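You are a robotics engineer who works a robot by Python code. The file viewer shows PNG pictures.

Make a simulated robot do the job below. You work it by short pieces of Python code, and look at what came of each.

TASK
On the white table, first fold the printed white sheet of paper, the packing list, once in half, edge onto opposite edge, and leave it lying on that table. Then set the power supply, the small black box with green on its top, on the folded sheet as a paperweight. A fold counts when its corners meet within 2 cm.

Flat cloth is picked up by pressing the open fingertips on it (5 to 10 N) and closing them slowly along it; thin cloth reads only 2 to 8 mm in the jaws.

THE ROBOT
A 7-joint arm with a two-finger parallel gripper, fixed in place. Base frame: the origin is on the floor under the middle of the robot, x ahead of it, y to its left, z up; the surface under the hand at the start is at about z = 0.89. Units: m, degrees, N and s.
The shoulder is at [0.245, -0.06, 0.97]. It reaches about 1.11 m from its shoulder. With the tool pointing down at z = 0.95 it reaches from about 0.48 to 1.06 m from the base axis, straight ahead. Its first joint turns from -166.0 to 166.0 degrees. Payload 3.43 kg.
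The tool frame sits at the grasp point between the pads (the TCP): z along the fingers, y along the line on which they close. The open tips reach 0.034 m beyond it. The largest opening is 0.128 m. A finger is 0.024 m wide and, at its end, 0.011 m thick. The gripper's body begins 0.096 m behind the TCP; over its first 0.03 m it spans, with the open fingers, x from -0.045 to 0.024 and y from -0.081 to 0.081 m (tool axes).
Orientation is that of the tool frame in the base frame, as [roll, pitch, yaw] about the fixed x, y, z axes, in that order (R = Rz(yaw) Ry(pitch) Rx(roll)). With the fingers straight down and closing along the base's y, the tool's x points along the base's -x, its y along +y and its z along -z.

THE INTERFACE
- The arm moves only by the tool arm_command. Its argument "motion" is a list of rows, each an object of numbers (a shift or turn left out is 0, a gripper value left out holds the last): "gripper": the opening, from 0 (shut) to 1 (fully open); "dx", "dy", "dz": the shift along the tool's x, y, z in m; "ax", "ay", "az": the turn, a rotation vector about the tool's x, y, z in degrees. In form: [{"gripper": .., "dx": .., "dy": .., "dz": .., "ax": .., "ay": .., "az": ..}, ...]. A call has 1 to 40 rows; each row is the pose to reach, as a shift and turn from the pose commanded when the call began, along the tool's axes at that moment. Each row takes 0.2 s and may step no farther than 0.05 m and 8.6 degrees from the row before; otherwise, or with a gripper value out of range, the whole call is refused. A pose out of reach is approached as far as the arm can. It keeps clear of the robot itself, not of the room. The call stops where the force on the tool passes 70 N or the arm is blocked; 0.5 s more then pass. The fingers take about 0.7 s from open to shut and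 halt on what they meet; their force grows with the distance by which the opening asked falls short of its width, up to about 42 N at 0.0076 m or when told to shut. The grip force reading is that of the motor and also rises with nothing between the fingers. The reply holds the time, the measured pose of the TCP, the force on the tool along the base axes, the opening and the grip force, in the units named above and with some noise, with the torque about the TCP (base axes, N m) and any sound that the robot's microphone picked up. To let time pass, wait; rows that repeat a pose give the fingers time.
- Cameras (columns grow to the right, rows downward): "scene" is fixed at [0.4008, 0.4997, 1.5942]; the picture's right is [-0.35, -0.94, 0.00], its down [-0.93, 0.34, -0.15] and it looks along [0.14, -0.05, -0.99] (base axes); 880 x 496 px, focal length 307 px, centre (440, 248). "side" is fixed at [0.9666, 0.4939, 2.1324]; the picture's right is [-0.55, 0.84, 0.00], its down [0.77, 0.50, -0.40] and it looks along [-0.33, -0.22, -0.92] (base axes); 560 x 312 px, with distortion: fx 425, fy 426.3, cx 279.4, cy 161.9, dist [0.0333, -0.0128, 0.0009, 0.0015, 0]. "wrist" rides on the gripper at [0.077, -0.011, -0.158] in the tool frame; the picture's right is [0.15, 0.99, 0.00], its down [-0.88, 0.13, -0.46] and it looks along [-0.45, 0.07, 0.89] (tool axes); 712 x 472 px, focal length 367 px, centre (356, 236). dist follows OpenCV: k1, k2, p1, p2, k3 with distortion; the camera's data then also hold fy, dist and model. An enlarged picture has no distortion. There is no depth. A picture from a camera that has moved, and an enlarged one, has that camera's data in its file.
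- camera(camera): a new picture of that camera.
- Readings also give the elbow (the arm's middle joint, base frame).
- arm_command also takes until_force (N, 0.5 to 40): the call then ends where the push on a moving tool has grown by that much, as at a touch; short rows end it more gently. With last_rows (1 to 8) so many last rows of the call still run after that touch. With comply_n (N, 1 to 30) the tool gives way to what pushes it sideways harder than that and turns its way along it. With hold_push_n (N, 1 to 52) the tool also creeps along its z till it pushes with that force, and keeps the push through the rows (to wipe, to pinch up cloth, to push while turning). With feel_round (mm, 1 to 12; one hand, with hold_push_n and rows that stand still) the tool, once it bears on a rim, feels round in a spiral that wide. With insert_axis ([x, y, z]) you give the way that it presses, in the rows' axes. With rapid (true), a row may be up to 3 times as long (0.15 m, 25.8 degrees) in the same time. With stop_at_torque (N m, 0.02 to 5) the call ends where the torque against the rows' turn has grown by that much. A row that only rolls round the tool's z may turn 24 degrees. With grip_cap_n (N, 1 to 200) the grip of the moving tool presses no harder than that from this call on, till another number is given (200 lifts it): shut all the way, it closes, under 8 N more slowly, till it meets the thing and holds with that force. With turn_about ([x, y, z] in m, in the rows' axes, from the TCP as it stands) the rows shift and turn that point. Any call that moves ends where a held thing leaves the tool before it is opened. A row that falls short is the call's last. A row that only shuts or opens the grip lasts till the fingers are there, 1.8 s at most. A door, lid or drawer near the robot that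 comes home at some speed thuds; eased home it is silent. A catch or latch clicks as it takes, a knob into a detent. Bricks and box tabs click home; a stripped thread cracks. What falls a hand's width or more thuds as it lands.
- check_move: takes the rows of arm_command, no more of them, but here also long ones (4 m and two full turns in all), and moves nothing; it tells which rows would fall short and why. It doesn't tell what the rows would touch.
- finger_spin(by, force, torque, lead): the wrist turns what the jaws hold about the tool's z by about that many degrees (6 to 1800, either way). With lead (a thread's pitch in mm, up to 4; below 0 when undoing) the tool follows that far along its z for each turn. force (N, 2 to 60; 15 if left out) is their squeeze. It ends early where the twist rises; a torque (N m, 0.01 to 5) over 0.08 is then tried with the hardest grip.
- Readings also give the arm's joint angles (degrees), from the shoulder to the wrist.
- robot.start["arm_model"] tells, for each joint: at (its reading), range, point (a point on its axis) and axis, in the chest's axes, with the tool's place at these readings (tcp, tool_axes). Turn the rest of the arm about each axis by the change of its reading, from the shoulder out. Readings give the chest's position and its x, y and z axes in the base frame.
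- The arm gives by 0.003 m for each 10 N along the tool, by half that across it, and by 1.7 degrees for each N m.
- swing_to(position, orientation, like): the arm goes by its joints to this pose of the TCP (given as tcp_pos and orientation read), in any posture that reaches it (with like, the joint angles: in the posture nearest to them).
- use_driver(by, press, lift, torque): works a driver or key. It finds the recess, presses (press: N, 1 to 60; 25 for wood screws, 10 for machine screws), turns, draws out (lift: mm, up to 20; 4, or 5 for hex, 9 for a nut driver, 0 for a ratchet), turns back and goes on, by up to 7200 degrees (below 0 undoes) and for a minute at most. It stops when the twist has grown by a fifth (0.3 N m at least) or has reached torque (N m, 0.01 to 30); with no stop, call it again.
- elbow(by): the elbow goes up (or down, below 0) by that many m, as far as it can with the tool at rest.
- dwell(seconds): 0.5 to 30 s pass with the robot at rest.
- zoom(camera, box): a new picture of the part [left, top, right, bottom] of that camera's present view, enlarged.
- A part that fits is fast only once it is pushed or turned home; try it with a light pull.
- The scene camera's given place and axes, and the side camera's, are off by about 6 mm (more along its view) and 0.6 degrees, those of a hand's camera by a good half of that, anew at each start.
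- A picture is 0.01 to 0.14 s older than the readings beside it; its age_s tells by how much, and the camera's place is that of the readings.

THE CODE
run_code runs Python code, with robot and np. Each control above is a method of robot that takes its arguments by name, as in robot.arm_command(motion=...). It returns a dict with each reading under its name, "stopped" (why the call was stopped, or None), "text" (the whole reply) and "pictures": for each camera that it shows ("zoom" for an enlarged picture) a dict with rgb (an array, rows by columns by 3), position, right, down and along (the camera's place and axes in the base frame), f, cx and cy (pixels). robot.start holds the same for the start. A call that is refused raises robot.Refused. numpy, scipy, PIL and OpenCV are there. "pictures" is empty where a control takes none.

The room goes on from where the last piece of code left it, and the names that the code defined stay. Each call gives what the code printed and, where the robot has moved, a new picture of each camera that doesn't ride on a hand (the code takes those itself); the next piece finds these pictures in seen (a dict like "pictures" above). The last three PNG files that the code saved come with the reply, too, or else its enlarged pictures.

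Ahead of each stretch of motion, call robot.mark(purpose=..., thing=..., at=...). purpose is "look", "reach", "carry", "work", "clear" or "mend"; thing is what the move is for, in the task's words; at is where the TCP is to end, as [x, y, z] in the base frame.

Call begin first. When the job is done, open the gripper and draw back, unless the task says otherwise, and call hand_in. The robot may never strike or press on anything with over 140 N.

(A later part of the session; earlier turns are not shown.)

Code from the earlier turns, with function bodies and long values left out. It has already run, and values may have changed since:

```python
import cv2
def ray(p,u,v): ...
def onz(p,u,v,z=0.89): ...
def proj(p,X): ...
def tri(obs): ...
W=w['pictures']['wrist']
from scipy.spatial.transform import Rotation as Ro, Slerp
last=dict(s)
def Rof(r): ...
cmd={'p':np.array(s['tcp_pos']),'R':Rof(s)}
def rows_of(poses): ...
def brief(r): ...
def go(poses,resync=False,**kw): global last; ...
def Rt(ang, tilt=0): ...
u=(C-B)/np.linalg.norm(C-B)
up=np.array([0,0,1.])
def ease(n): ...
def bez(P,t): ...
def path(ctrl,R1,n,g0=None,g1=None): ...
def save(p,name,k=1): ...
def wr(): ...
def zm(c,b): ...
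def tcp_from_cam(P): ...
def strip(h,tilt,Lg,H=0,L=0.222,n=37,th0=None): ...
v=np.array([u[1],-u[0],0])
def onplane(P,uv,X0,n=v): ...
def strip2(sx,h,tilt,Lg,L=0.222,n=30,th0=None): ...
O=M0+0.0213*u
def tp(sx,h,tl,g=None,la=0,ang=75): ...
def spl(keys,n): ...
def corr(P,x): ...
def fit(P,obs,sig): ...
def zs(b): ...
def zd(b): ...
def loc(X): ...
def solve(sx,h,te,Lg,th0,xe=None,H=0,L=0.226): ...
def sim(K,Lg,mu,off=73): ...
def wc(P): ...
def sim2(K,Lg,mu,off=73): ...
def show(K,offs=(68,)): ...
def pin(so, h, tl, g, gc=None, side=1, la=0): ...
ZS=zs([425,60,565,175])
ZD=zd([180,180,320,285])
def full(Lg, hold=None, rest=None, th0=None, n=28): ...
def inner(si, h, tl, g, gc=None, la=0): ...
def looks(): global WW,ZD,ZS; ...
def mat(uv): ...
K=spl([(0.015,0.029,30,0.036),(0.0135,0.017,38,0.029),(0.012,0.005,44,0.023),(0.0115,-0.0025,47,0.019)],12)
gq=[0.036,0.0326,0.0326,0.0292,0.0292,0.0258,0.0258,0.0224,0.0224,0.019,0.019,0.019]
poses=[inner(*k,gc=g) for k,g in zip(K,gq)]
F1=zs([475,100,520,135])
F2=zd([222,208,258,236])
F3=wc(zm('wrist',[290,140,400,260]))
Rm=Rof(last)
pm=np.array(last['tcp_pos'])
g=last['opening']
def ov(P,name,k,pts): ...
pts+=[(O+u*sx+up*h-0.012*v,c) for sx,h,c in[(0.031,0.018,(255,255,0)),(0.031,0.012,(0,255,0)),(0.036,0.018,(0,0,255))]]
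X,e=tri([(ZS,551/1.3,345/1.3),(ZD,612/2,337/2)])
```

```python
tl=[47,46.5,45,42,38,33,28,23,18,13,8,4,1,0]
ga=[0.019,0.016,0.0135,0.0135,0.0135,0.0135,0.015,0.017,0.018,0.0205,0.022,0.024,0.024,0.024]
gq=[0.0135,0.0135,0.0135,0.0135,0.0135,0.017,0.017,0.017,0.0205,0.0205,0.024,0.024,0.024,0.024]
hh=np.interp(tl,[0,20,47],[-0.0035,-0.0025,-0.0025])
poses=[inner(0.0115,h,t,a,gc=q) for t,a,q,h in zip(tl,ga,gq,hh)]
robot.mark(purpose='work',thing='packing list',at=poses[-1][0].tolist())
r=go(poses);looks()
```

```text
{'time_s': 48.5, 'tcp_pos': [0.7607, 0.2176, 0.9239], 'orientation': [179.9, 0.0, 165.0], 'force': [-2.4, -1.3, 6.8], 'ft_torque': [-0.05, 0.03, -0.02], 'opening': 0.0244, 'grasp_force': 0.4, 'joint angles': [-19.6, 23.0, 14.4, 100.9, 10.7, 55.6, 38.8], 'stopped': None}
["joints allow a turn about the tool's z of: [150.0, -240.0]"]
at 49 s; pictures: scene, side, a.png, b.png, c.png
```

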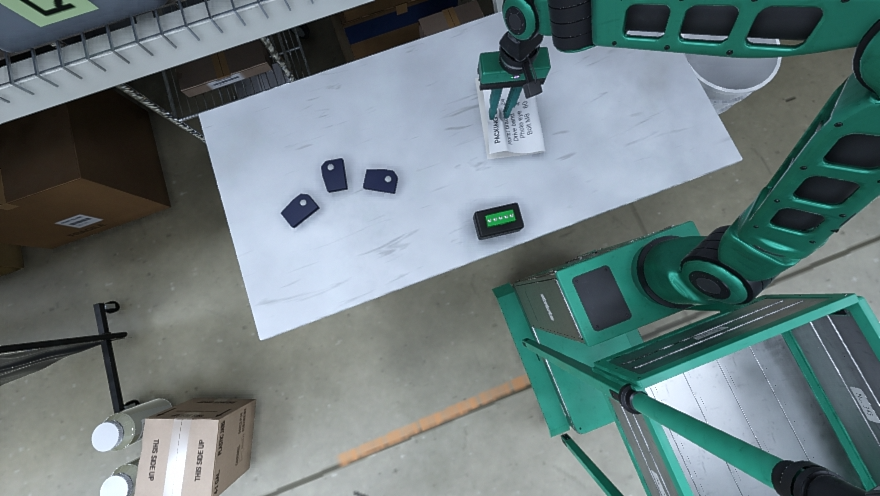

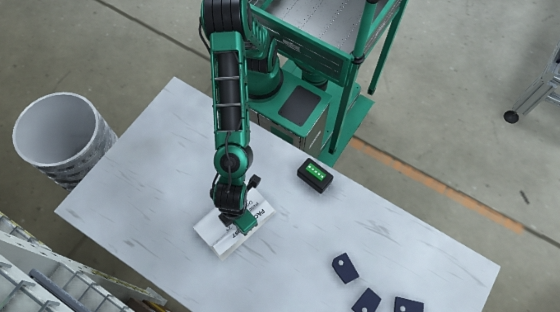

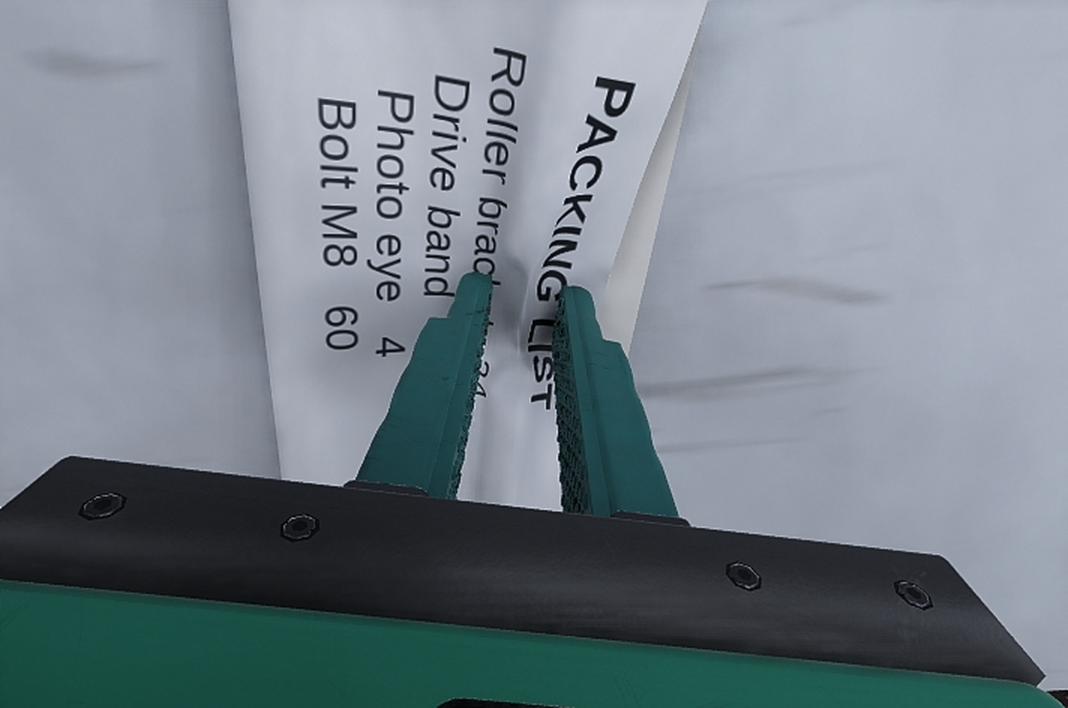

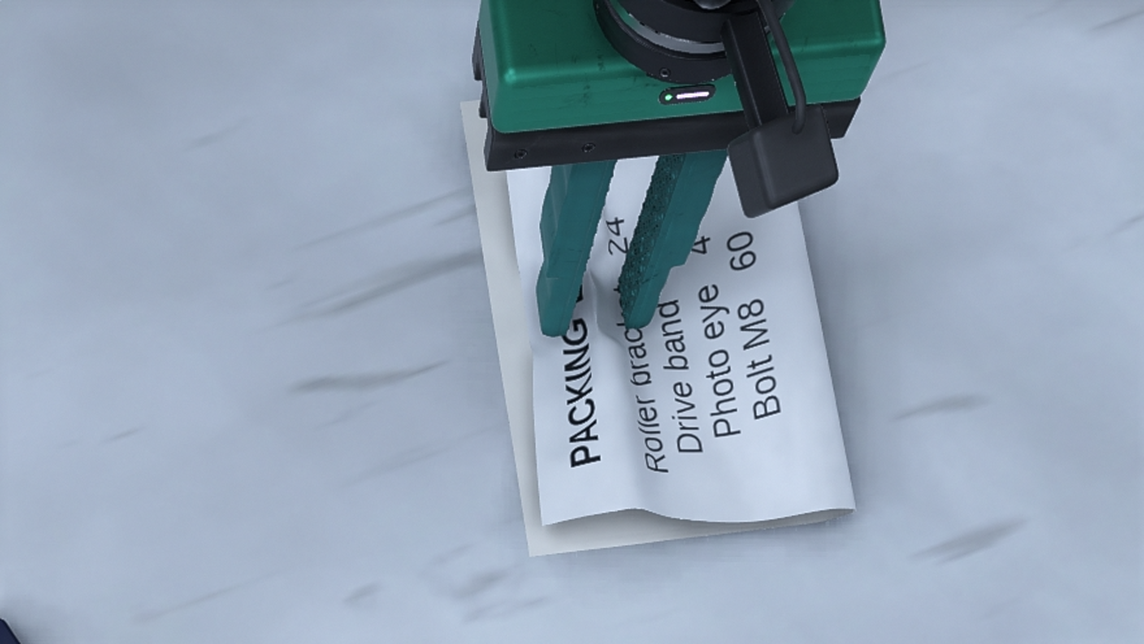

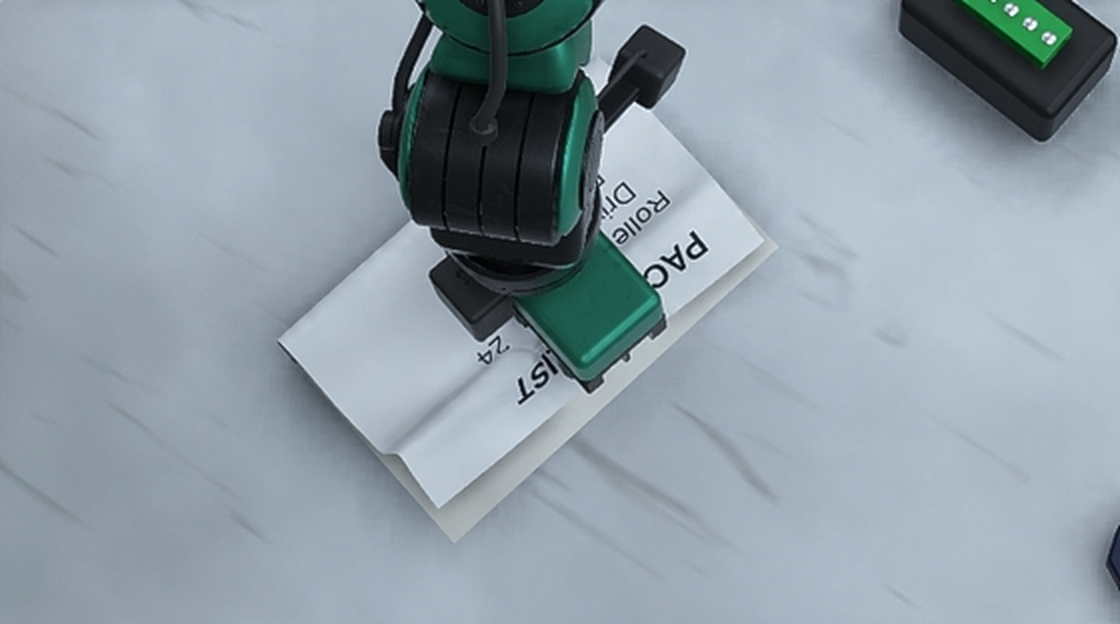

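```python
X,e=tri([(ZS,543/1.3,525/1.3),(ZD,765/2,239/2)]);print('C',loc(X),e)
print('D',loc(onz(ZD,438/2,508/2,.895)))
print('B',loc(onz(ZS,529/1.3,556/1.3,.891)),'A',loc(onz(ZS,460/1.3,102/1.3,.891)),loc(onz(ZD,454/2,542/2,.891)))
print('mid',loc(onz(ZS,532/1.3,345/1.3,.893)),loc(onz(WW,607/1.5,283/1.5,.893)))
print('fold',loc(onz(ZS,856/1.3,510/1.3,.895)),loc(onz(ZD,277/2,341/2,.90)))
F1=zs([480,130,552,170]);F2=zd([186,215,236,265]);F3=wc(zm('wrist',[260,120,440,280]))
save(F1,'a.png',1.3);save(F2,'b.png',2);save(F3,'c.png',1.5)
```

```text
C [ 0.0707 -0.1032  0.0164] [np.float64(0.00016065330830313142), np.float64(0.00016065330830310906)]
D [0.0629 0.1022 0.0035]
B [ 0.0749 -0.1086 -0.0005] A [ 0.0804  0.1062 -0.0005] [ 0.0799  0.1065 -0.0005]
mid [ 0.0628 -0.0138  0.0015] [ 0.0607 -0.0167  0.0015]
fold [-0.0643 -0.1033  0.0035] [-0.0535  0.1102  0.0085]
at 49 s; pictures: a.png, b.png, c.png
```

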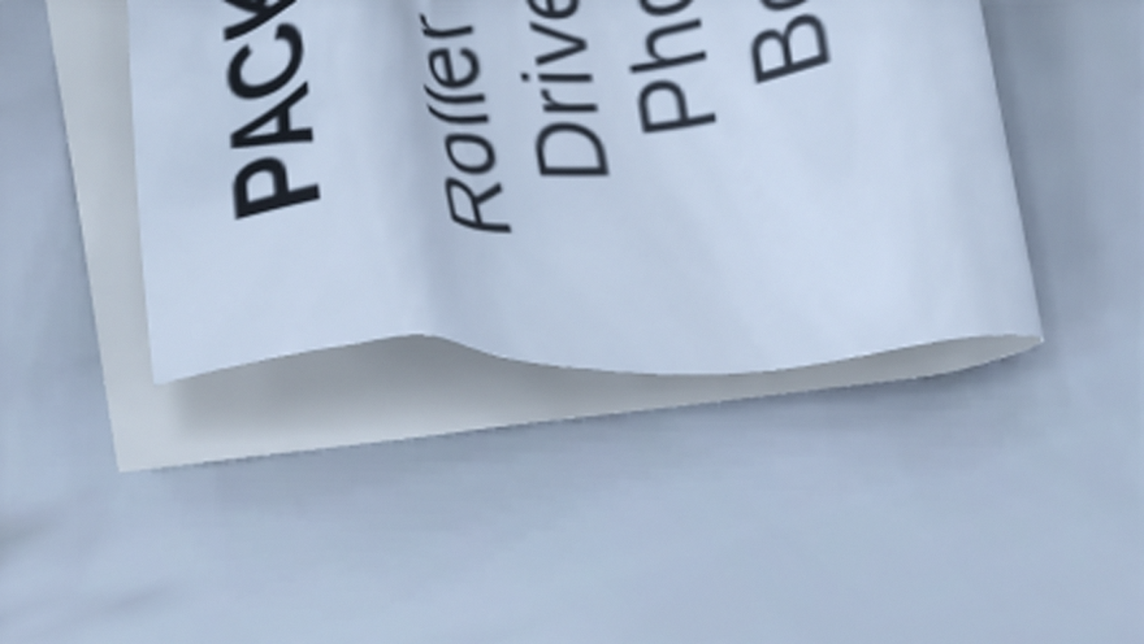

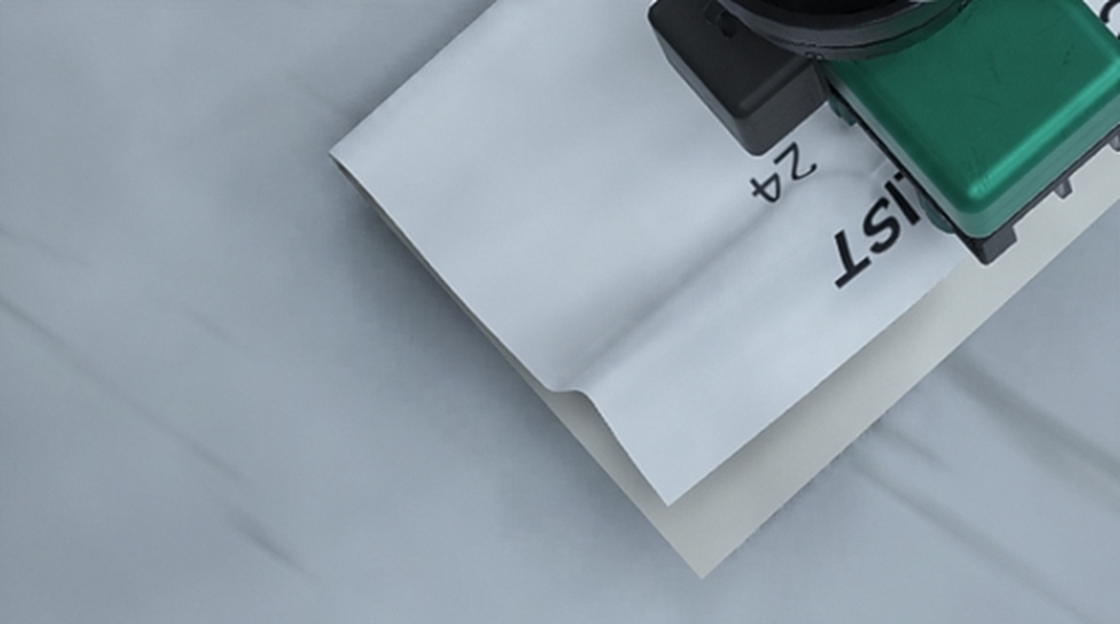

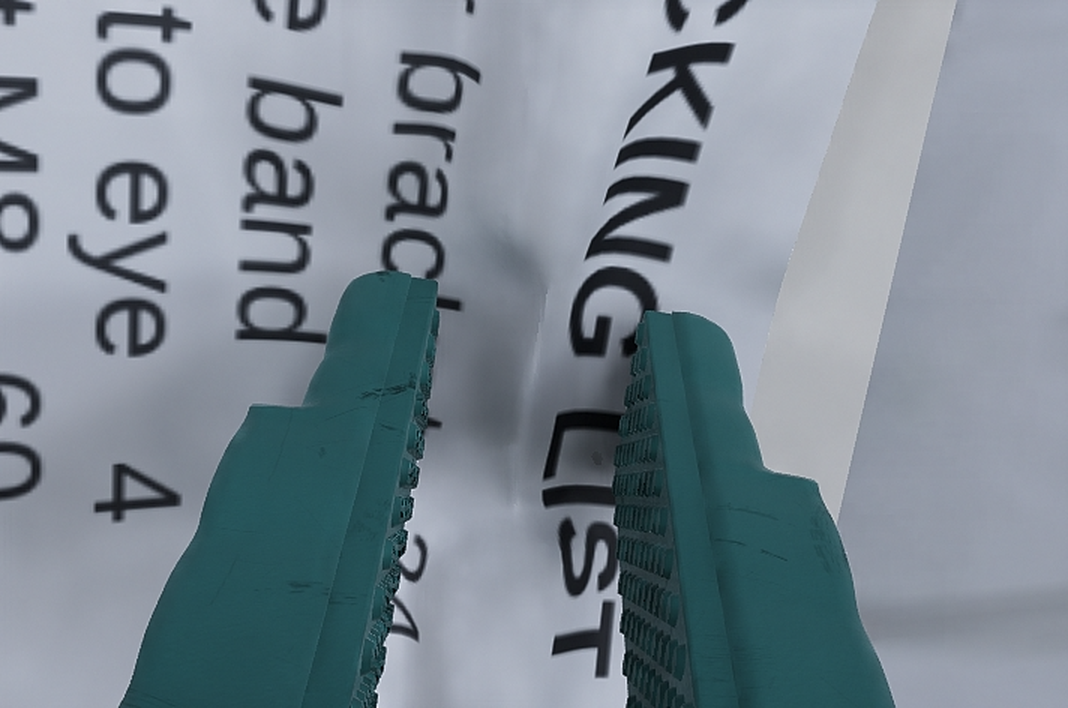

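```python
ga=[0.024,0.024,0.0274,0.0308,0.0342,0.0376,0.041,0.041]
gq=[0.024,0.0274,0.0308,0.0342,0.0376,0.041,0.041,0.041]
poses=[inner(0.0115,-0.0048,-0.3,a,gc=q) for a,q in zip(ga,gq)]
robot.mark(purpose='work',thing='packing list',at=poses[-1][0].tolist())
r=go(poses);looks()
```

```text
{'time_s': 50.3, 'tcp_pos': [0.7622, 0.2265, 0.9245], 'orientation': [-180.0, 0.1, 165.1], 'force': [-0.5, -2.0, 10.0], 'ft_torque': [0.0, 0.04, 0.02], 'opening': 0.0401, 'grasp_force': 0.0, 'joint angles': [-20.3, 23.6, 14.5, 100.0, 11.3, 55.8, 39.0], 'stopped': None}
["joints allow a turn about the tool's z of: [150.0, -240.0]"]
at 50 s; pictures: scene, side, a.png, b.png, c.png
```

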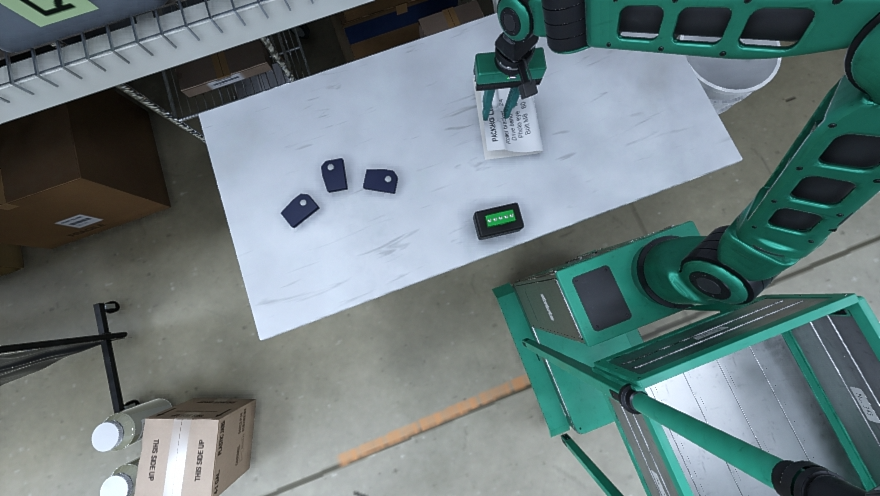

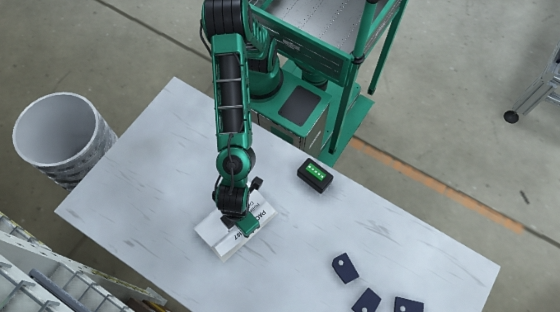

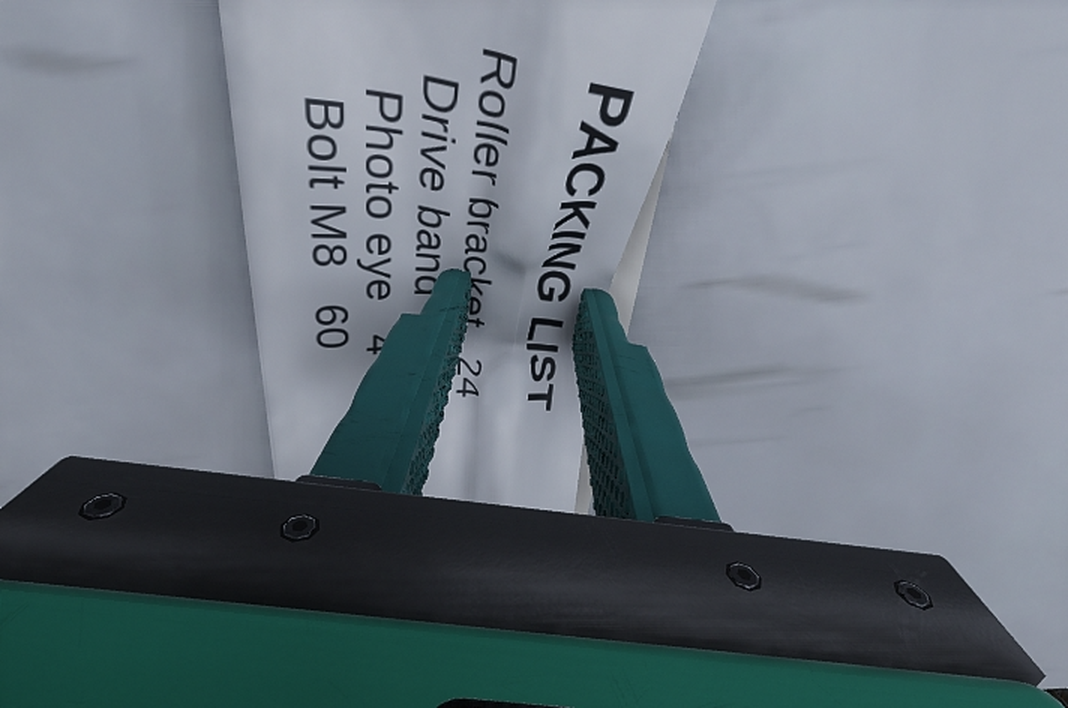

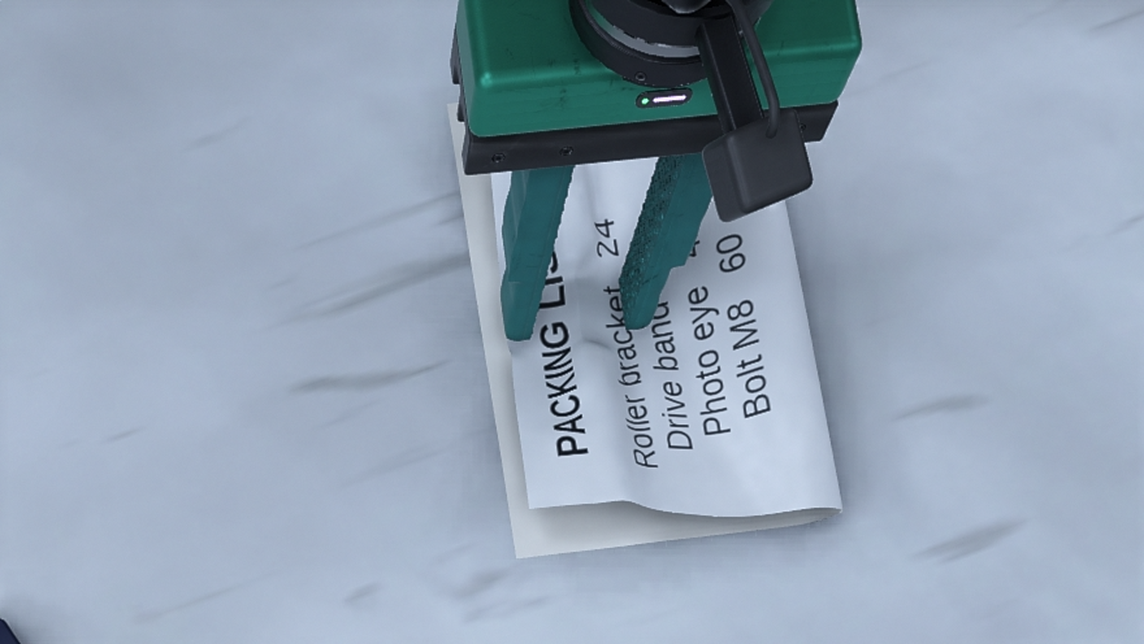

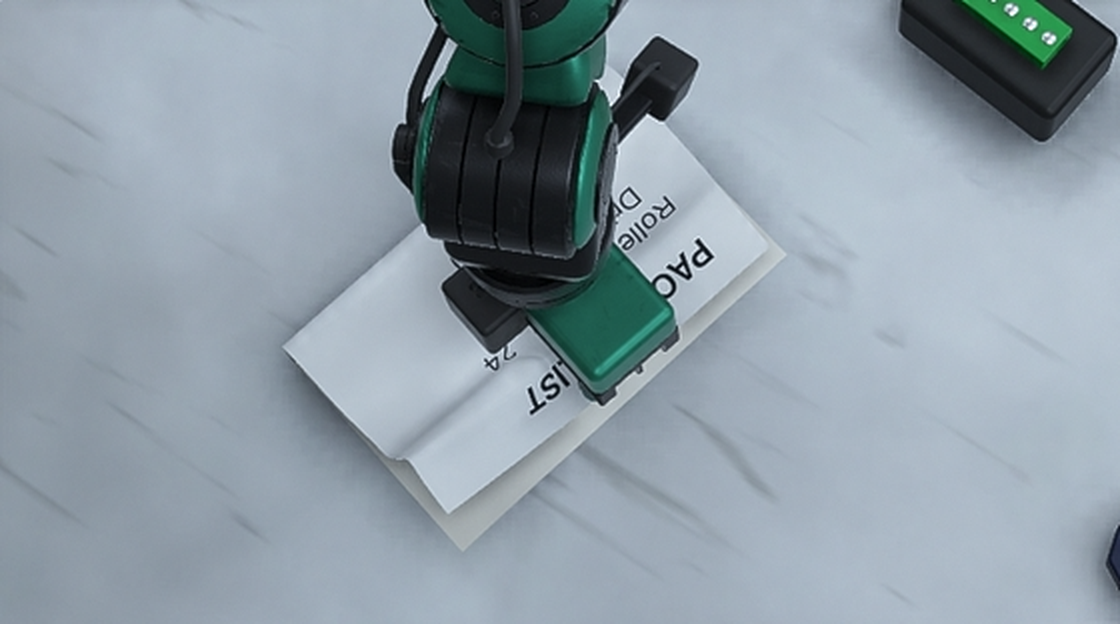

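```python
X,e=tri([(ZS,529/1.3,508/1.3),(ZD,771/2,246/2)]);print('C',loc(X),e)
poses=[inner(0.0115,h,0,0.041) for h in (-0.002,0.003,0.010,0.02,0.033,0.046,0.056,0.06)]
robot.mark(purpose='clear',thing='packing list',at=poses[-1][0].tolist())
r=go(poses);looks()
```

```text
C [ 0.0781 -0.1008  0.0282] [np.float64(0.00011303443446854805), np.float64(0.00011303443446847369)]
{'time_s': 52.3, 'tcp_pos': [0.763, 0.2261, 0.9862], 'orientation': [-180.0, 0.1, 165.0], 'force': [-0.1, -0.3, 0.3], 'ft_torque': [0.0, 0.01, -0.03], 'opening': 0.0405, 'grasp_force': 0.1, 'joint angles': [-20.8, 20.4, 14.1, 95.4, 12.2, 63.5, 37.9], 'stopped': None}
["joints allow a turn about the tool's z of: [170.0, -250.0]"]
at 52 s; pictures: scene, side, a.png, b.png, c.png
```

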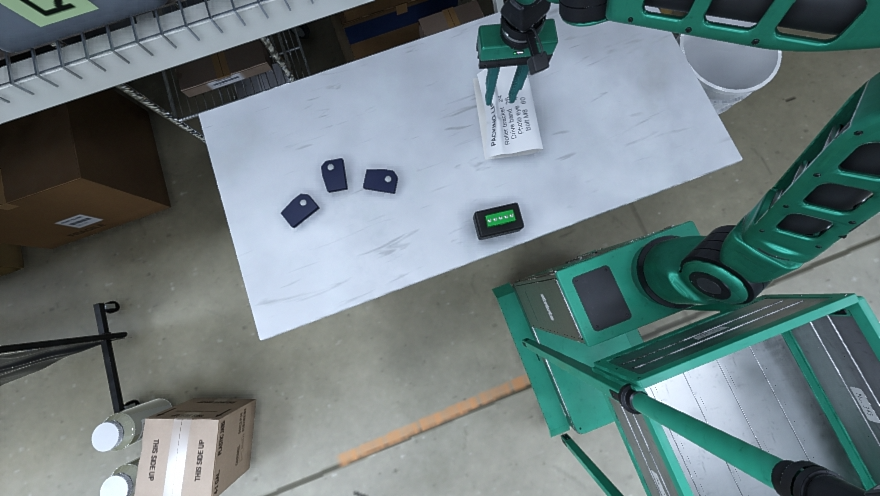

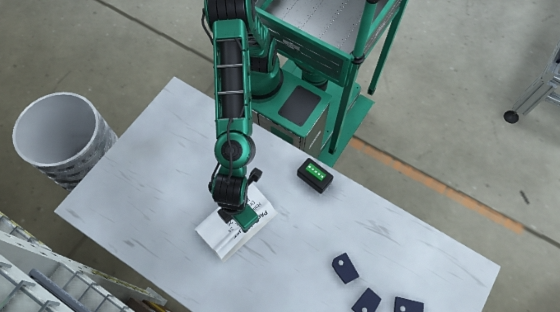

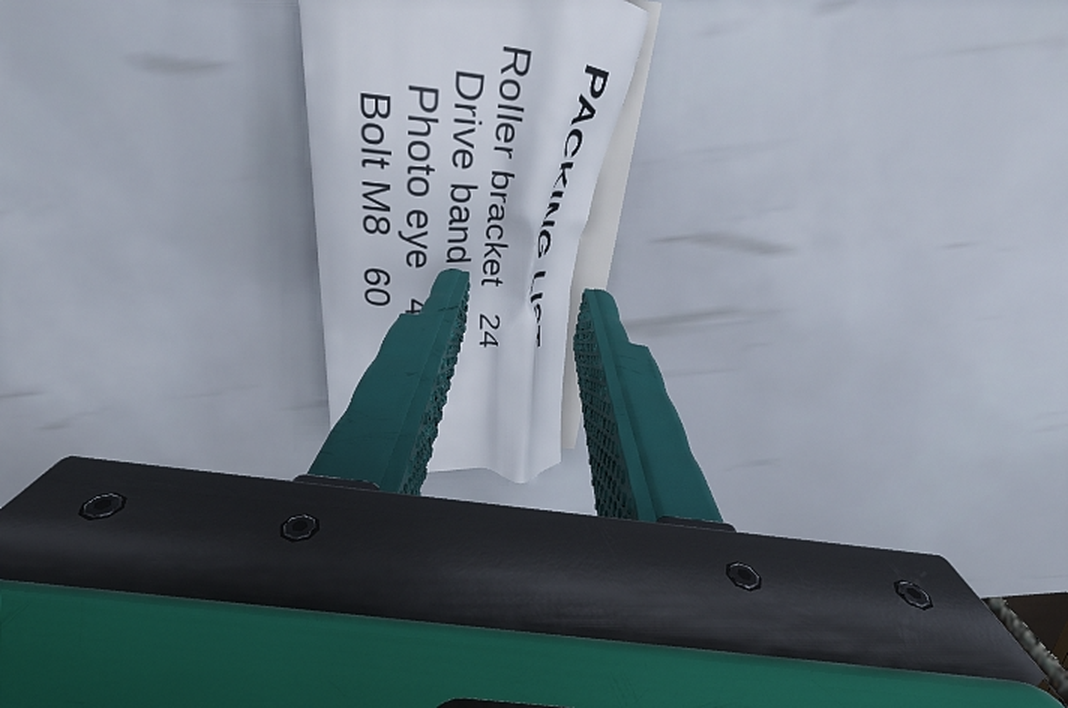

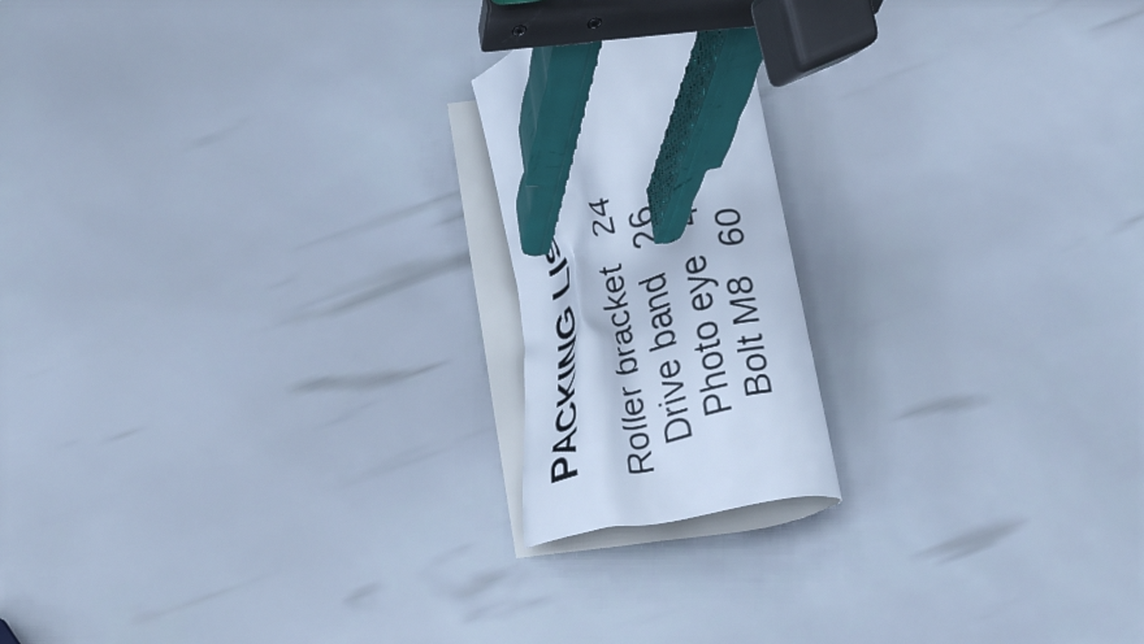

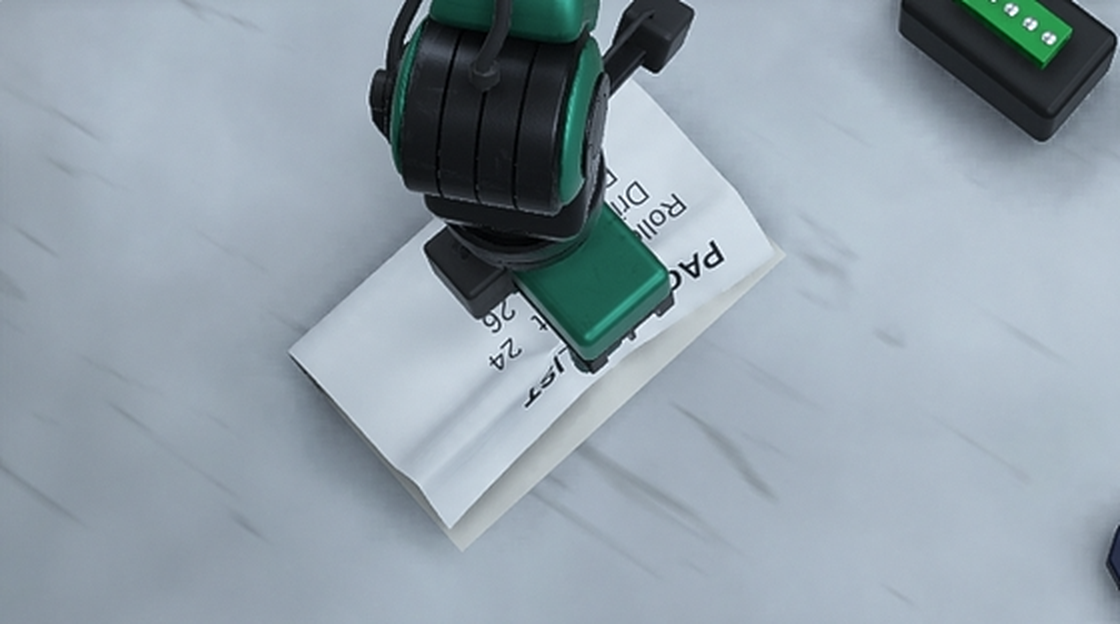

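```python
Cn,e=tri([(ZS,524/1.3,548/1.3),(ZD,776/2,252/2)]);print('C',loc(Cn),e)
Dn,e=tri([(ZS,471/1.3,81/1.3),(ZD,451/2,529/2)]);print('D',loc(Dn),e)
Bn=onz(ZS,517/1.3,558/1.3,.891);An=onz(ZS,448/1.3,103/1.3,.891)
print('B',loc(Bn),'A',loc(An),np.linalg.norm(Cn-Bn),np.linalg.norm(Dn-An))
X,e=tri([(ZD,418/2,485/2),(WW,522/1.5,484/1.5)]);print('ridge D side',loc(X),e)
X,e=tri([(ZD,735/2,188/2),(ZS,618/1.3,526/1.3)]);print('ridge C side',loc(X),e)
PS=zs([460,190,540,250]);PD=zd([285,150,345,198])
save(PS,'a.png',1.3);save(PD,'b.png',2);save(zs([478,128,550,168]),'c.png',1.3)
```

```text
C [ 0.0765 -0.1056  0.0014] [np.float64(0.0005225580185062811), np.float64(0.0005225580185063012)]
D [0.0775 0.104  0.015 ] [np.float64(2.122254922438227e-05), np.float64(2.122254922432228e-05)]
B [ 0.0801 -0.109  -0.0005] A [ 0.0858  0.1062 -0.0005] 0.005325367888956889 0.01767010091773537
ridge D side [0.0556 0.1031 0.0354] [np.float64(3.296077098166066e-05), np.float64(3.2960770981582385e-05)]
ridge C side [ 0.0414 -0.1088  0.0209] [np.float64(0.00025722430645617333), np.float64(0.0002572243064561325)]
at 52 s; pictures: a.png, b.png, c.png
```

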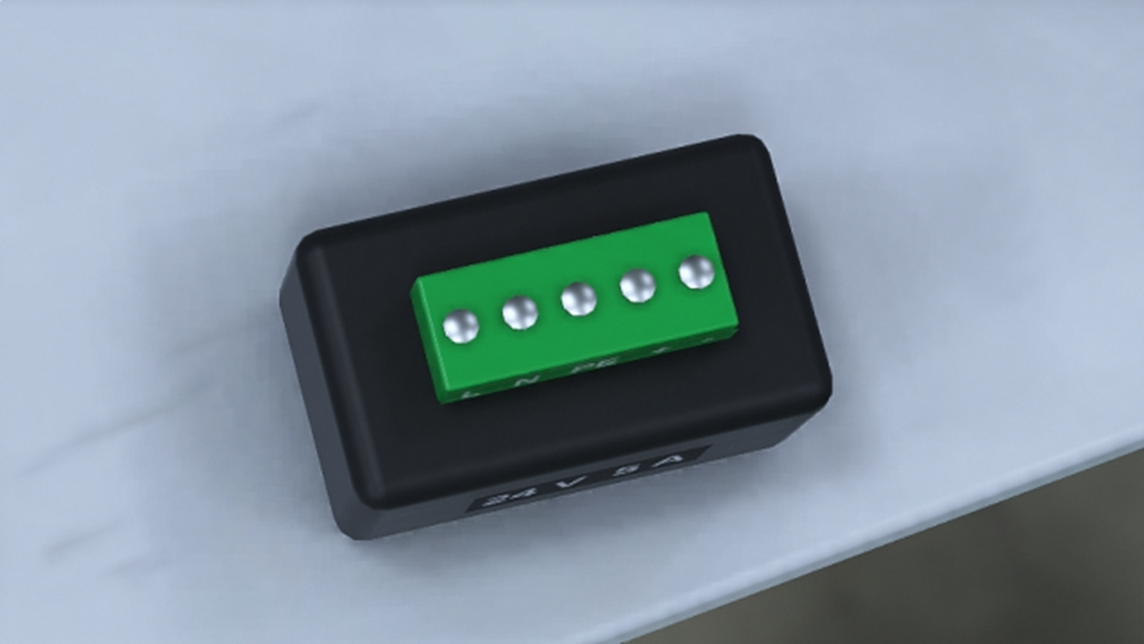

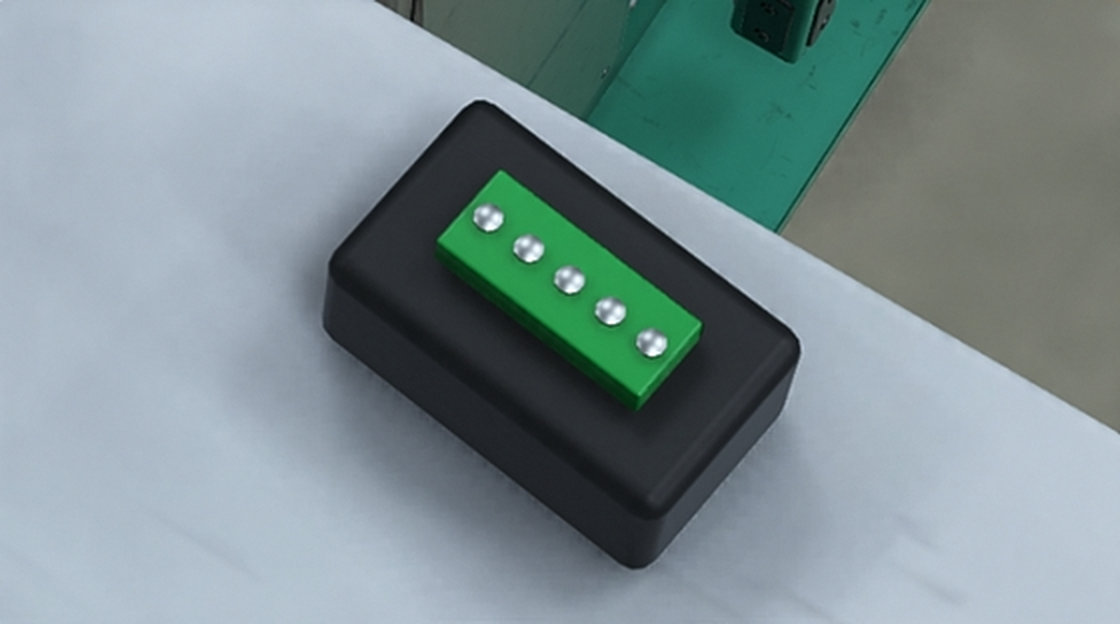

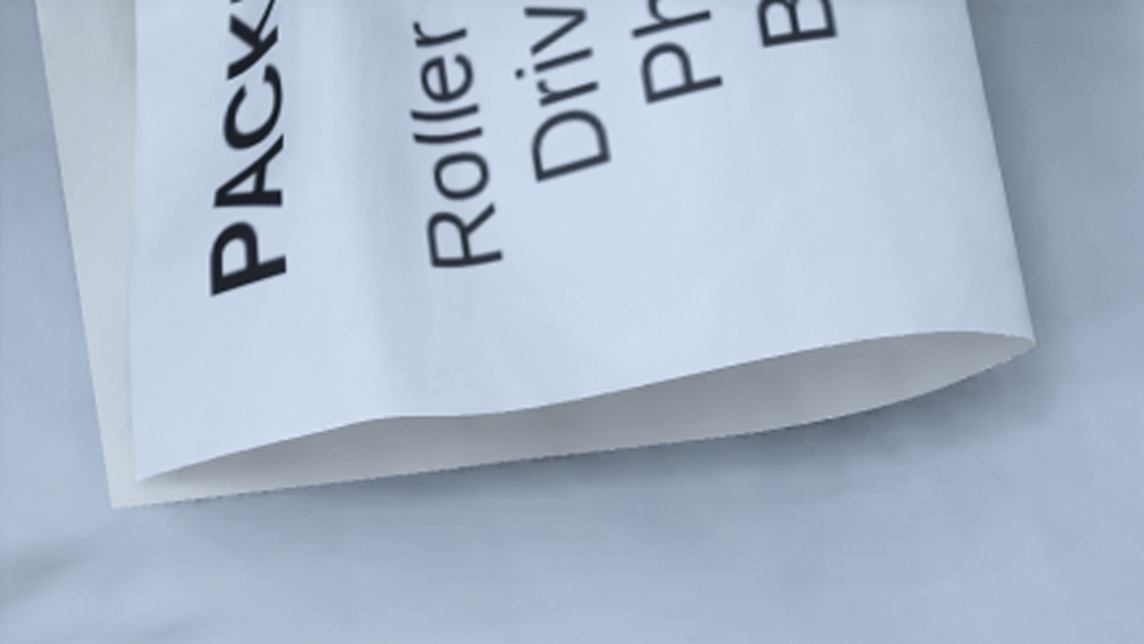

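```python
S1,e=tri([(PS,461/1.3,326/1.3),(PD,651/2,342/2)]);print(S1,e)
S2,e=tri([(PS,696/1.3,271/1.3),(PD,487/2,217/2)]);print(S2,e)
W0=wc(W)
print(tri([(PS,696/1.3,271/1.3),(PD,487/2,217/2),(W0,565.5,34.5)]),tri([(PS,461/1.3,326/1.3),(PD,651/2,342/2),(W0,614,52)]))
top=[]
for a,b in [((305,235),(655,515)),((762,128),(325,267)),((838,403),(481,92)),((372,513),(806,342))]:
    X,e=tri([(PS,a[0]/1.3,a[1]/1.3),(PD,b[0]/2,b[1]/2)]);top.append(X);print(X,np.round(e,4))
top=np.array(top);PC=top.mean(0);print(PC,[np.linalg.norm(top[i]-top[(i+1)%4]) for i in range(4)])
hd=np.degrees(np.arctan2(*(S1-S2)[[1,0]]));print(hd,np.degrees(np.arctan2(*(top[0]-top[1]+top[3]-top[2])[[1,0]])))
print('bottom',onz(PD,641/2,575/2,.891),onz(PD,320/2,331/2,.891),onz(PS,343/1.3,545/1.3,.891))
for ang in (hd-90,hd+90):
    poses=[(cmd['p']+up*0.04,Rt(75),None),(np.r_[(PC[:2]+cmd['p'][:2])/2,1.04],Rt((75+ang)/2),None),(np.r_[PC[:2],1.02],Rt(ang),None),(np.r_[PC[:2],0.932],Rt(ang),None)]
    print(ang,robot.check_move(motion=rows_of(poses))['text'])
```

```text
[0.5165 0.3498 0.9479] [np.float64(0.0004032058184468253), np.float64(0.00040320581844681646)]
[0.5106 0.3021 0.9478] [np.float64(0.00047035796148712383), np.float64(0.00047035796148713906)]
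(array([0.5097, 0.3021, 0.9478]), [np.float64(0.001073545995752962), np.float64(0.0008208228295021712), np.float64(0.0016072452931496515)]) (array([0.5157, 0.3494, 0.9464]), [np.float64(0.0012051424217649819), np.float64(0.00022233379914615627), np.float64(0.0012509762773018885)])
[0.5473 0.3701 0.9352] [0.0003 0.0003]
[0.5362 0.2742 0.9331] [0.0001 0.0001]
[0.4781 0.2814 0.9323] [0.0002 0.0002]
[0.4901 0.3773 0.9307] [0.0002 0.0002]
[0.5129 0.3257 0.9328] [np.float64(0.09652531447437282), np.float64(0.058560913289041686), np.float64(0.09668427410498942), np.float64(0.05787851636428307)]
83.00600976850983 83.12506962766028
bottom [0.5465 0.3708 0.891 ] [0.5357 0.2744 0.891 ] [0.491 0.378 0.891]
-6.993990231490173 every row is in reach
173.00600976850984 every row is in reach
at 52 s; pictures: scene, side
```

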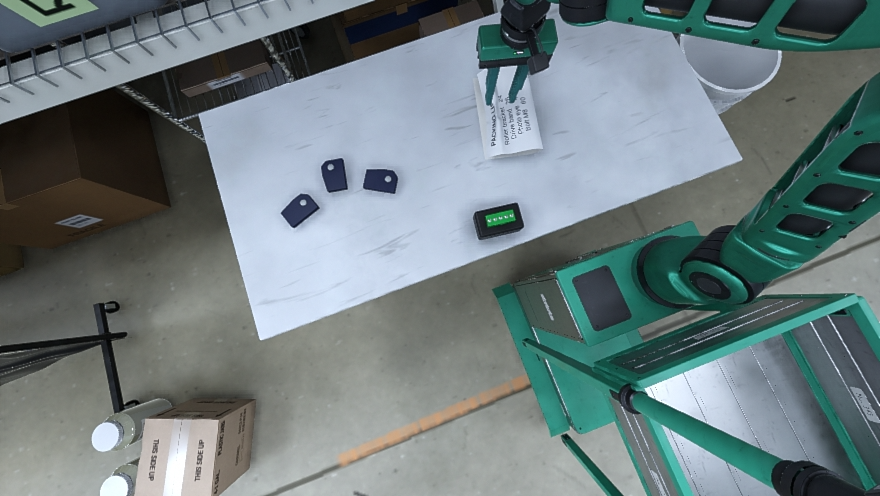

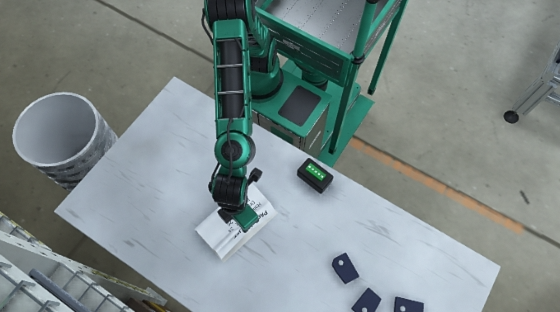

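```python
GP=np.array([0.5130,0.3258,0.941]);RG=Rt(-7)
poses=path([cmd['p']+np.array([-0.05,0.02,0.07]),GP+np.array([0.02,-0.008,0.14]),GP+up*0.12,GP+up*0.08,GP],RG,24,0.041,0.092)
sl=Slerp([0,1],Ro.concatenate([cmd['R'],RG]))
tt=np.r_[ease(17),np.ones(7)]
poses=[(p,sl(min(t,1)),0.041+0.051*t) for (p,_,_),t in zip(poses,tt)]
for p,_,g in poses[8:]:print(p-GP,round(g,3))
robot.mark(purpose='reach',thing='power supply',at=GP.tolist())
r=go(poses)
WW=wc(wr());save(WW,'a.png',1.5)
ZS=zs([425,60,565,175]);save(ZS,'b.png',1.3)
ZD=zd([170,170,310,275]);save(ZD,'c.png',2)
```

```text
[ 0.1166 -0.0465  0.1108] 0.069
[ 0.0899 -0.0359  0.1146] 0.073
[ 0.0658 -0.0262  0.1153] 0.078
[ 0.0454 -0.0181  0.113 ] 0.082
[ 0.0294 -0.0117  0.1077] 0.085
[ 0.0177 -0.0071  0.0997] 0.088
[ 0.0098 -0.0039  0.0894] 0.09
[ 0.0049 -0.002   0.0773] 0.092
[ 0.0022 -0.0009  0.0641] 0.092
[ 0.0009 -0.0003  0.0505] 0.092
[ 0.0003 -0.0001  0.0373] 0.092
[ 0.0001 -0.      0.0251] 0.092
[ 0.     -0.      0.0147] 0.092
[ 0.     -0.      0.0067] 0.092
[ 0.     -0.      0.0017] 0.092
[0. 0. 0.] 0.092
{'time_s': 57.3, 'tcp_pos': [0.5123, 0.3263, 0.942], 'orientation': [180.0, -0.2, 83.0], 'force': [-0.2, -0.4, -0.8], 'ft_torque': [-0.01, -0.04, -0.02], 'opening': 0.0898, 'grasp_force': 0.0, 'joint angles': [-18.1, 12.7, 47.2, 118.3, 16.0, 51.3, 148.9], 'stopped': None}
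["joints allow a turn about the tool's z of: [30.0, -320.0]"]
at 57 s; pictures: scene, side, a.png, b.png, c.png
```

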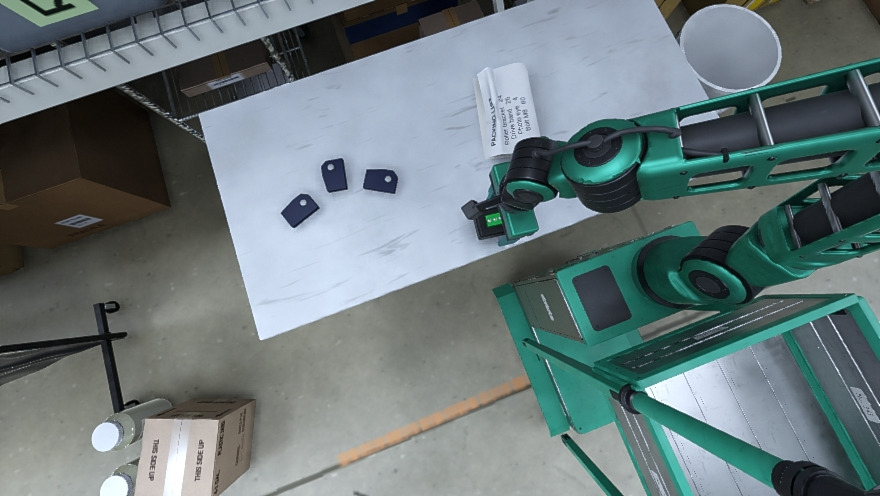

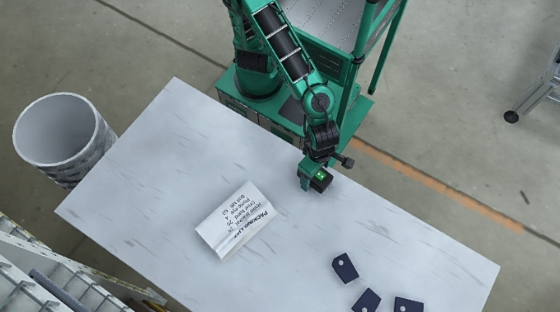

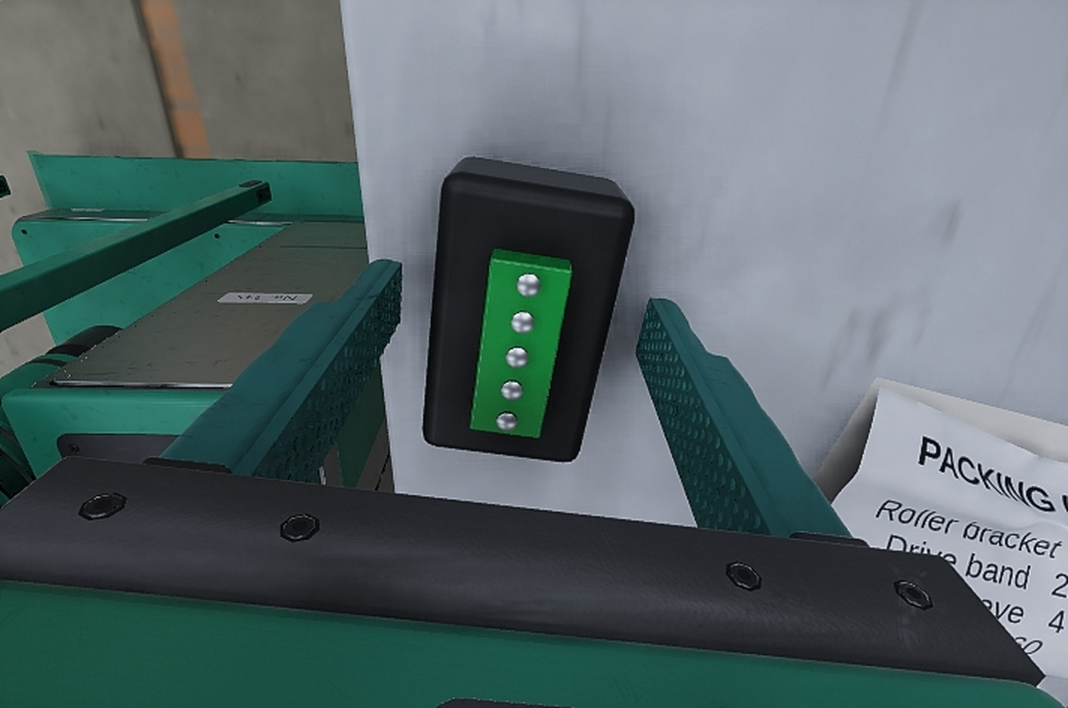

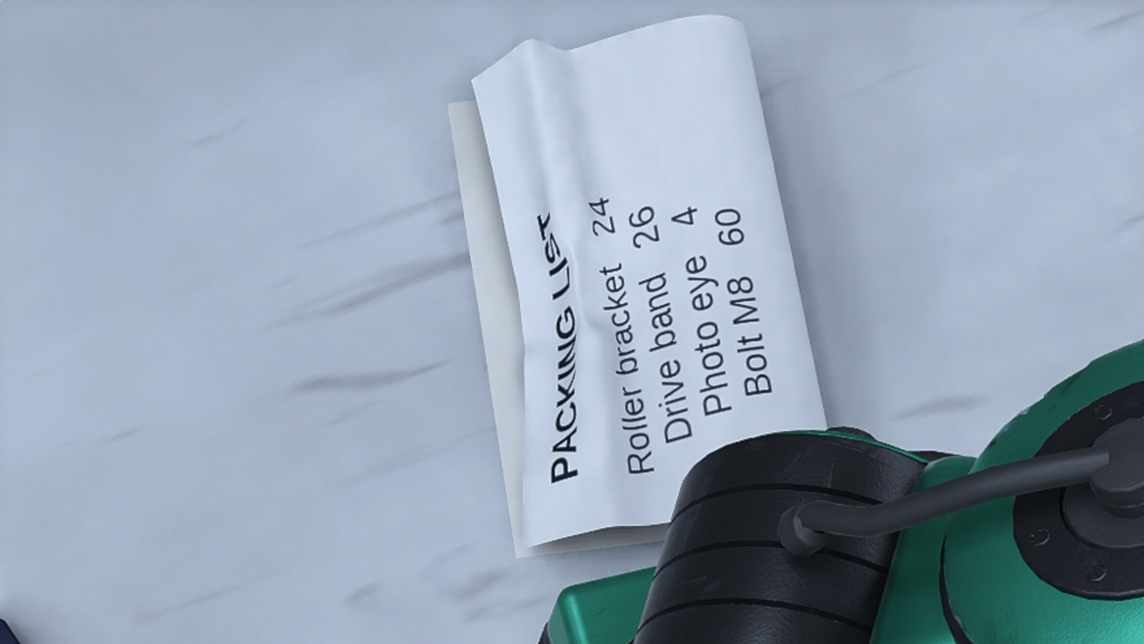

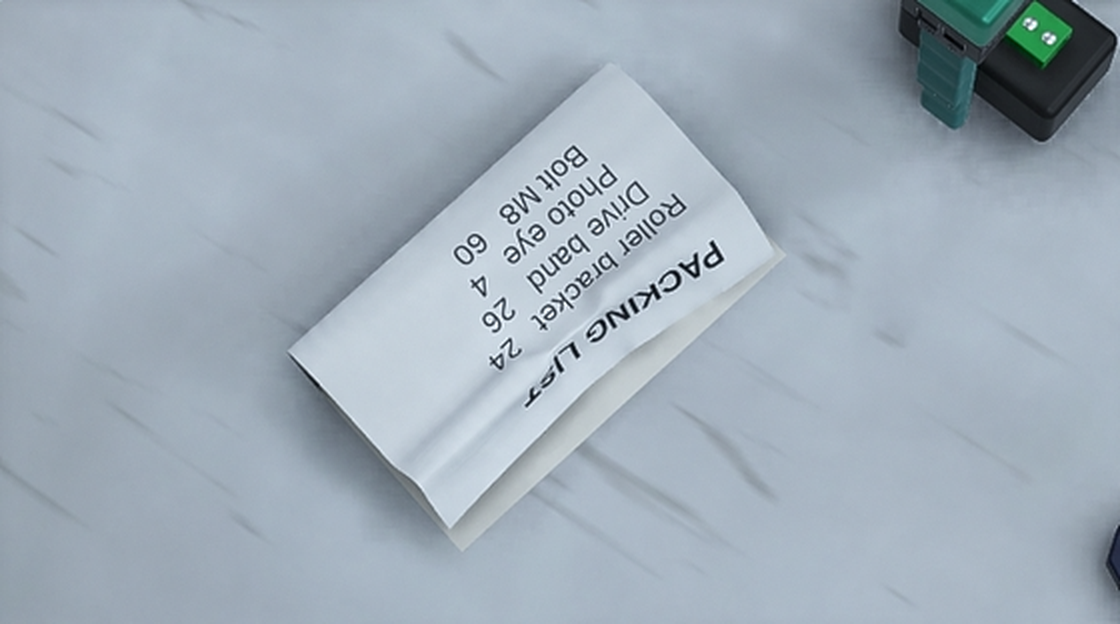

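```python
r=go([(GP,RG,0.0)],grip_cap_n=25)
assert 0.05<r['opening']<0.066 and r['grasp_force']>15
RP=Rt(76.7);PP=O-0.008*u+0.004*v;PP[2]=0.9425
robot.mark(purpose='carry',thing='power supply',at=PP.tolist())
poses=path([GP+up*0.08,GP+up*0.11+(PP-GP)*0.15,PP+up*0.13,PP+up*0.042],RP,20)
sl=Slerp([0,1],Ro.concatenate([RG,RP]));tt=np.r_[np.zeros(2),ease(17),1]
poses=[(p,sl(min(t,1)),None) for (p,_,_),t in zip(poses,tt)]
r=go(poses);looks()
```

```text
{'time_s': 58.9, 'tcp_pos': [0.5127, 0.3262, 0.9419], 'orientation': [179.9, -0.1, 82.9], 'force': [0.1, 0.9, 0.3], 'ft_torque': [-0.01, 0.03, 0.03], 'opening': 0.0598, 'grasp_force': 23.6, 'joint angles': [-18.5, 12.9, 47.1, 118.1, 16.6, 51.5, 148.7], 'stopped': None}
['mean force: [-0.11, -0.2, 0.23]', "joints allow a turn about the tool's z of: [30.0, -320.0]"]
{'time_s': 63.2, 'tcp_pos': [0.7534, 0.1782, 0.9841], 'orientation': [-180.0, 0.1, 166.6], 'force': [0.6, -0.3, -2.4], 'ft_torque': [0.02, 0.01, 0.01], 'opening': 0.0594, 'grasp_force': 23.9, 'joint angles': [-13.7, 17.1, 17.5, 100.9, 11.9, 61.6, 33.3], 'stopped': None}
["joints allow a turn about the tool's z of: [160.0, -220.0]"]
at 63 s; pictures: scene, side, a.png, b.png, c.png
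```

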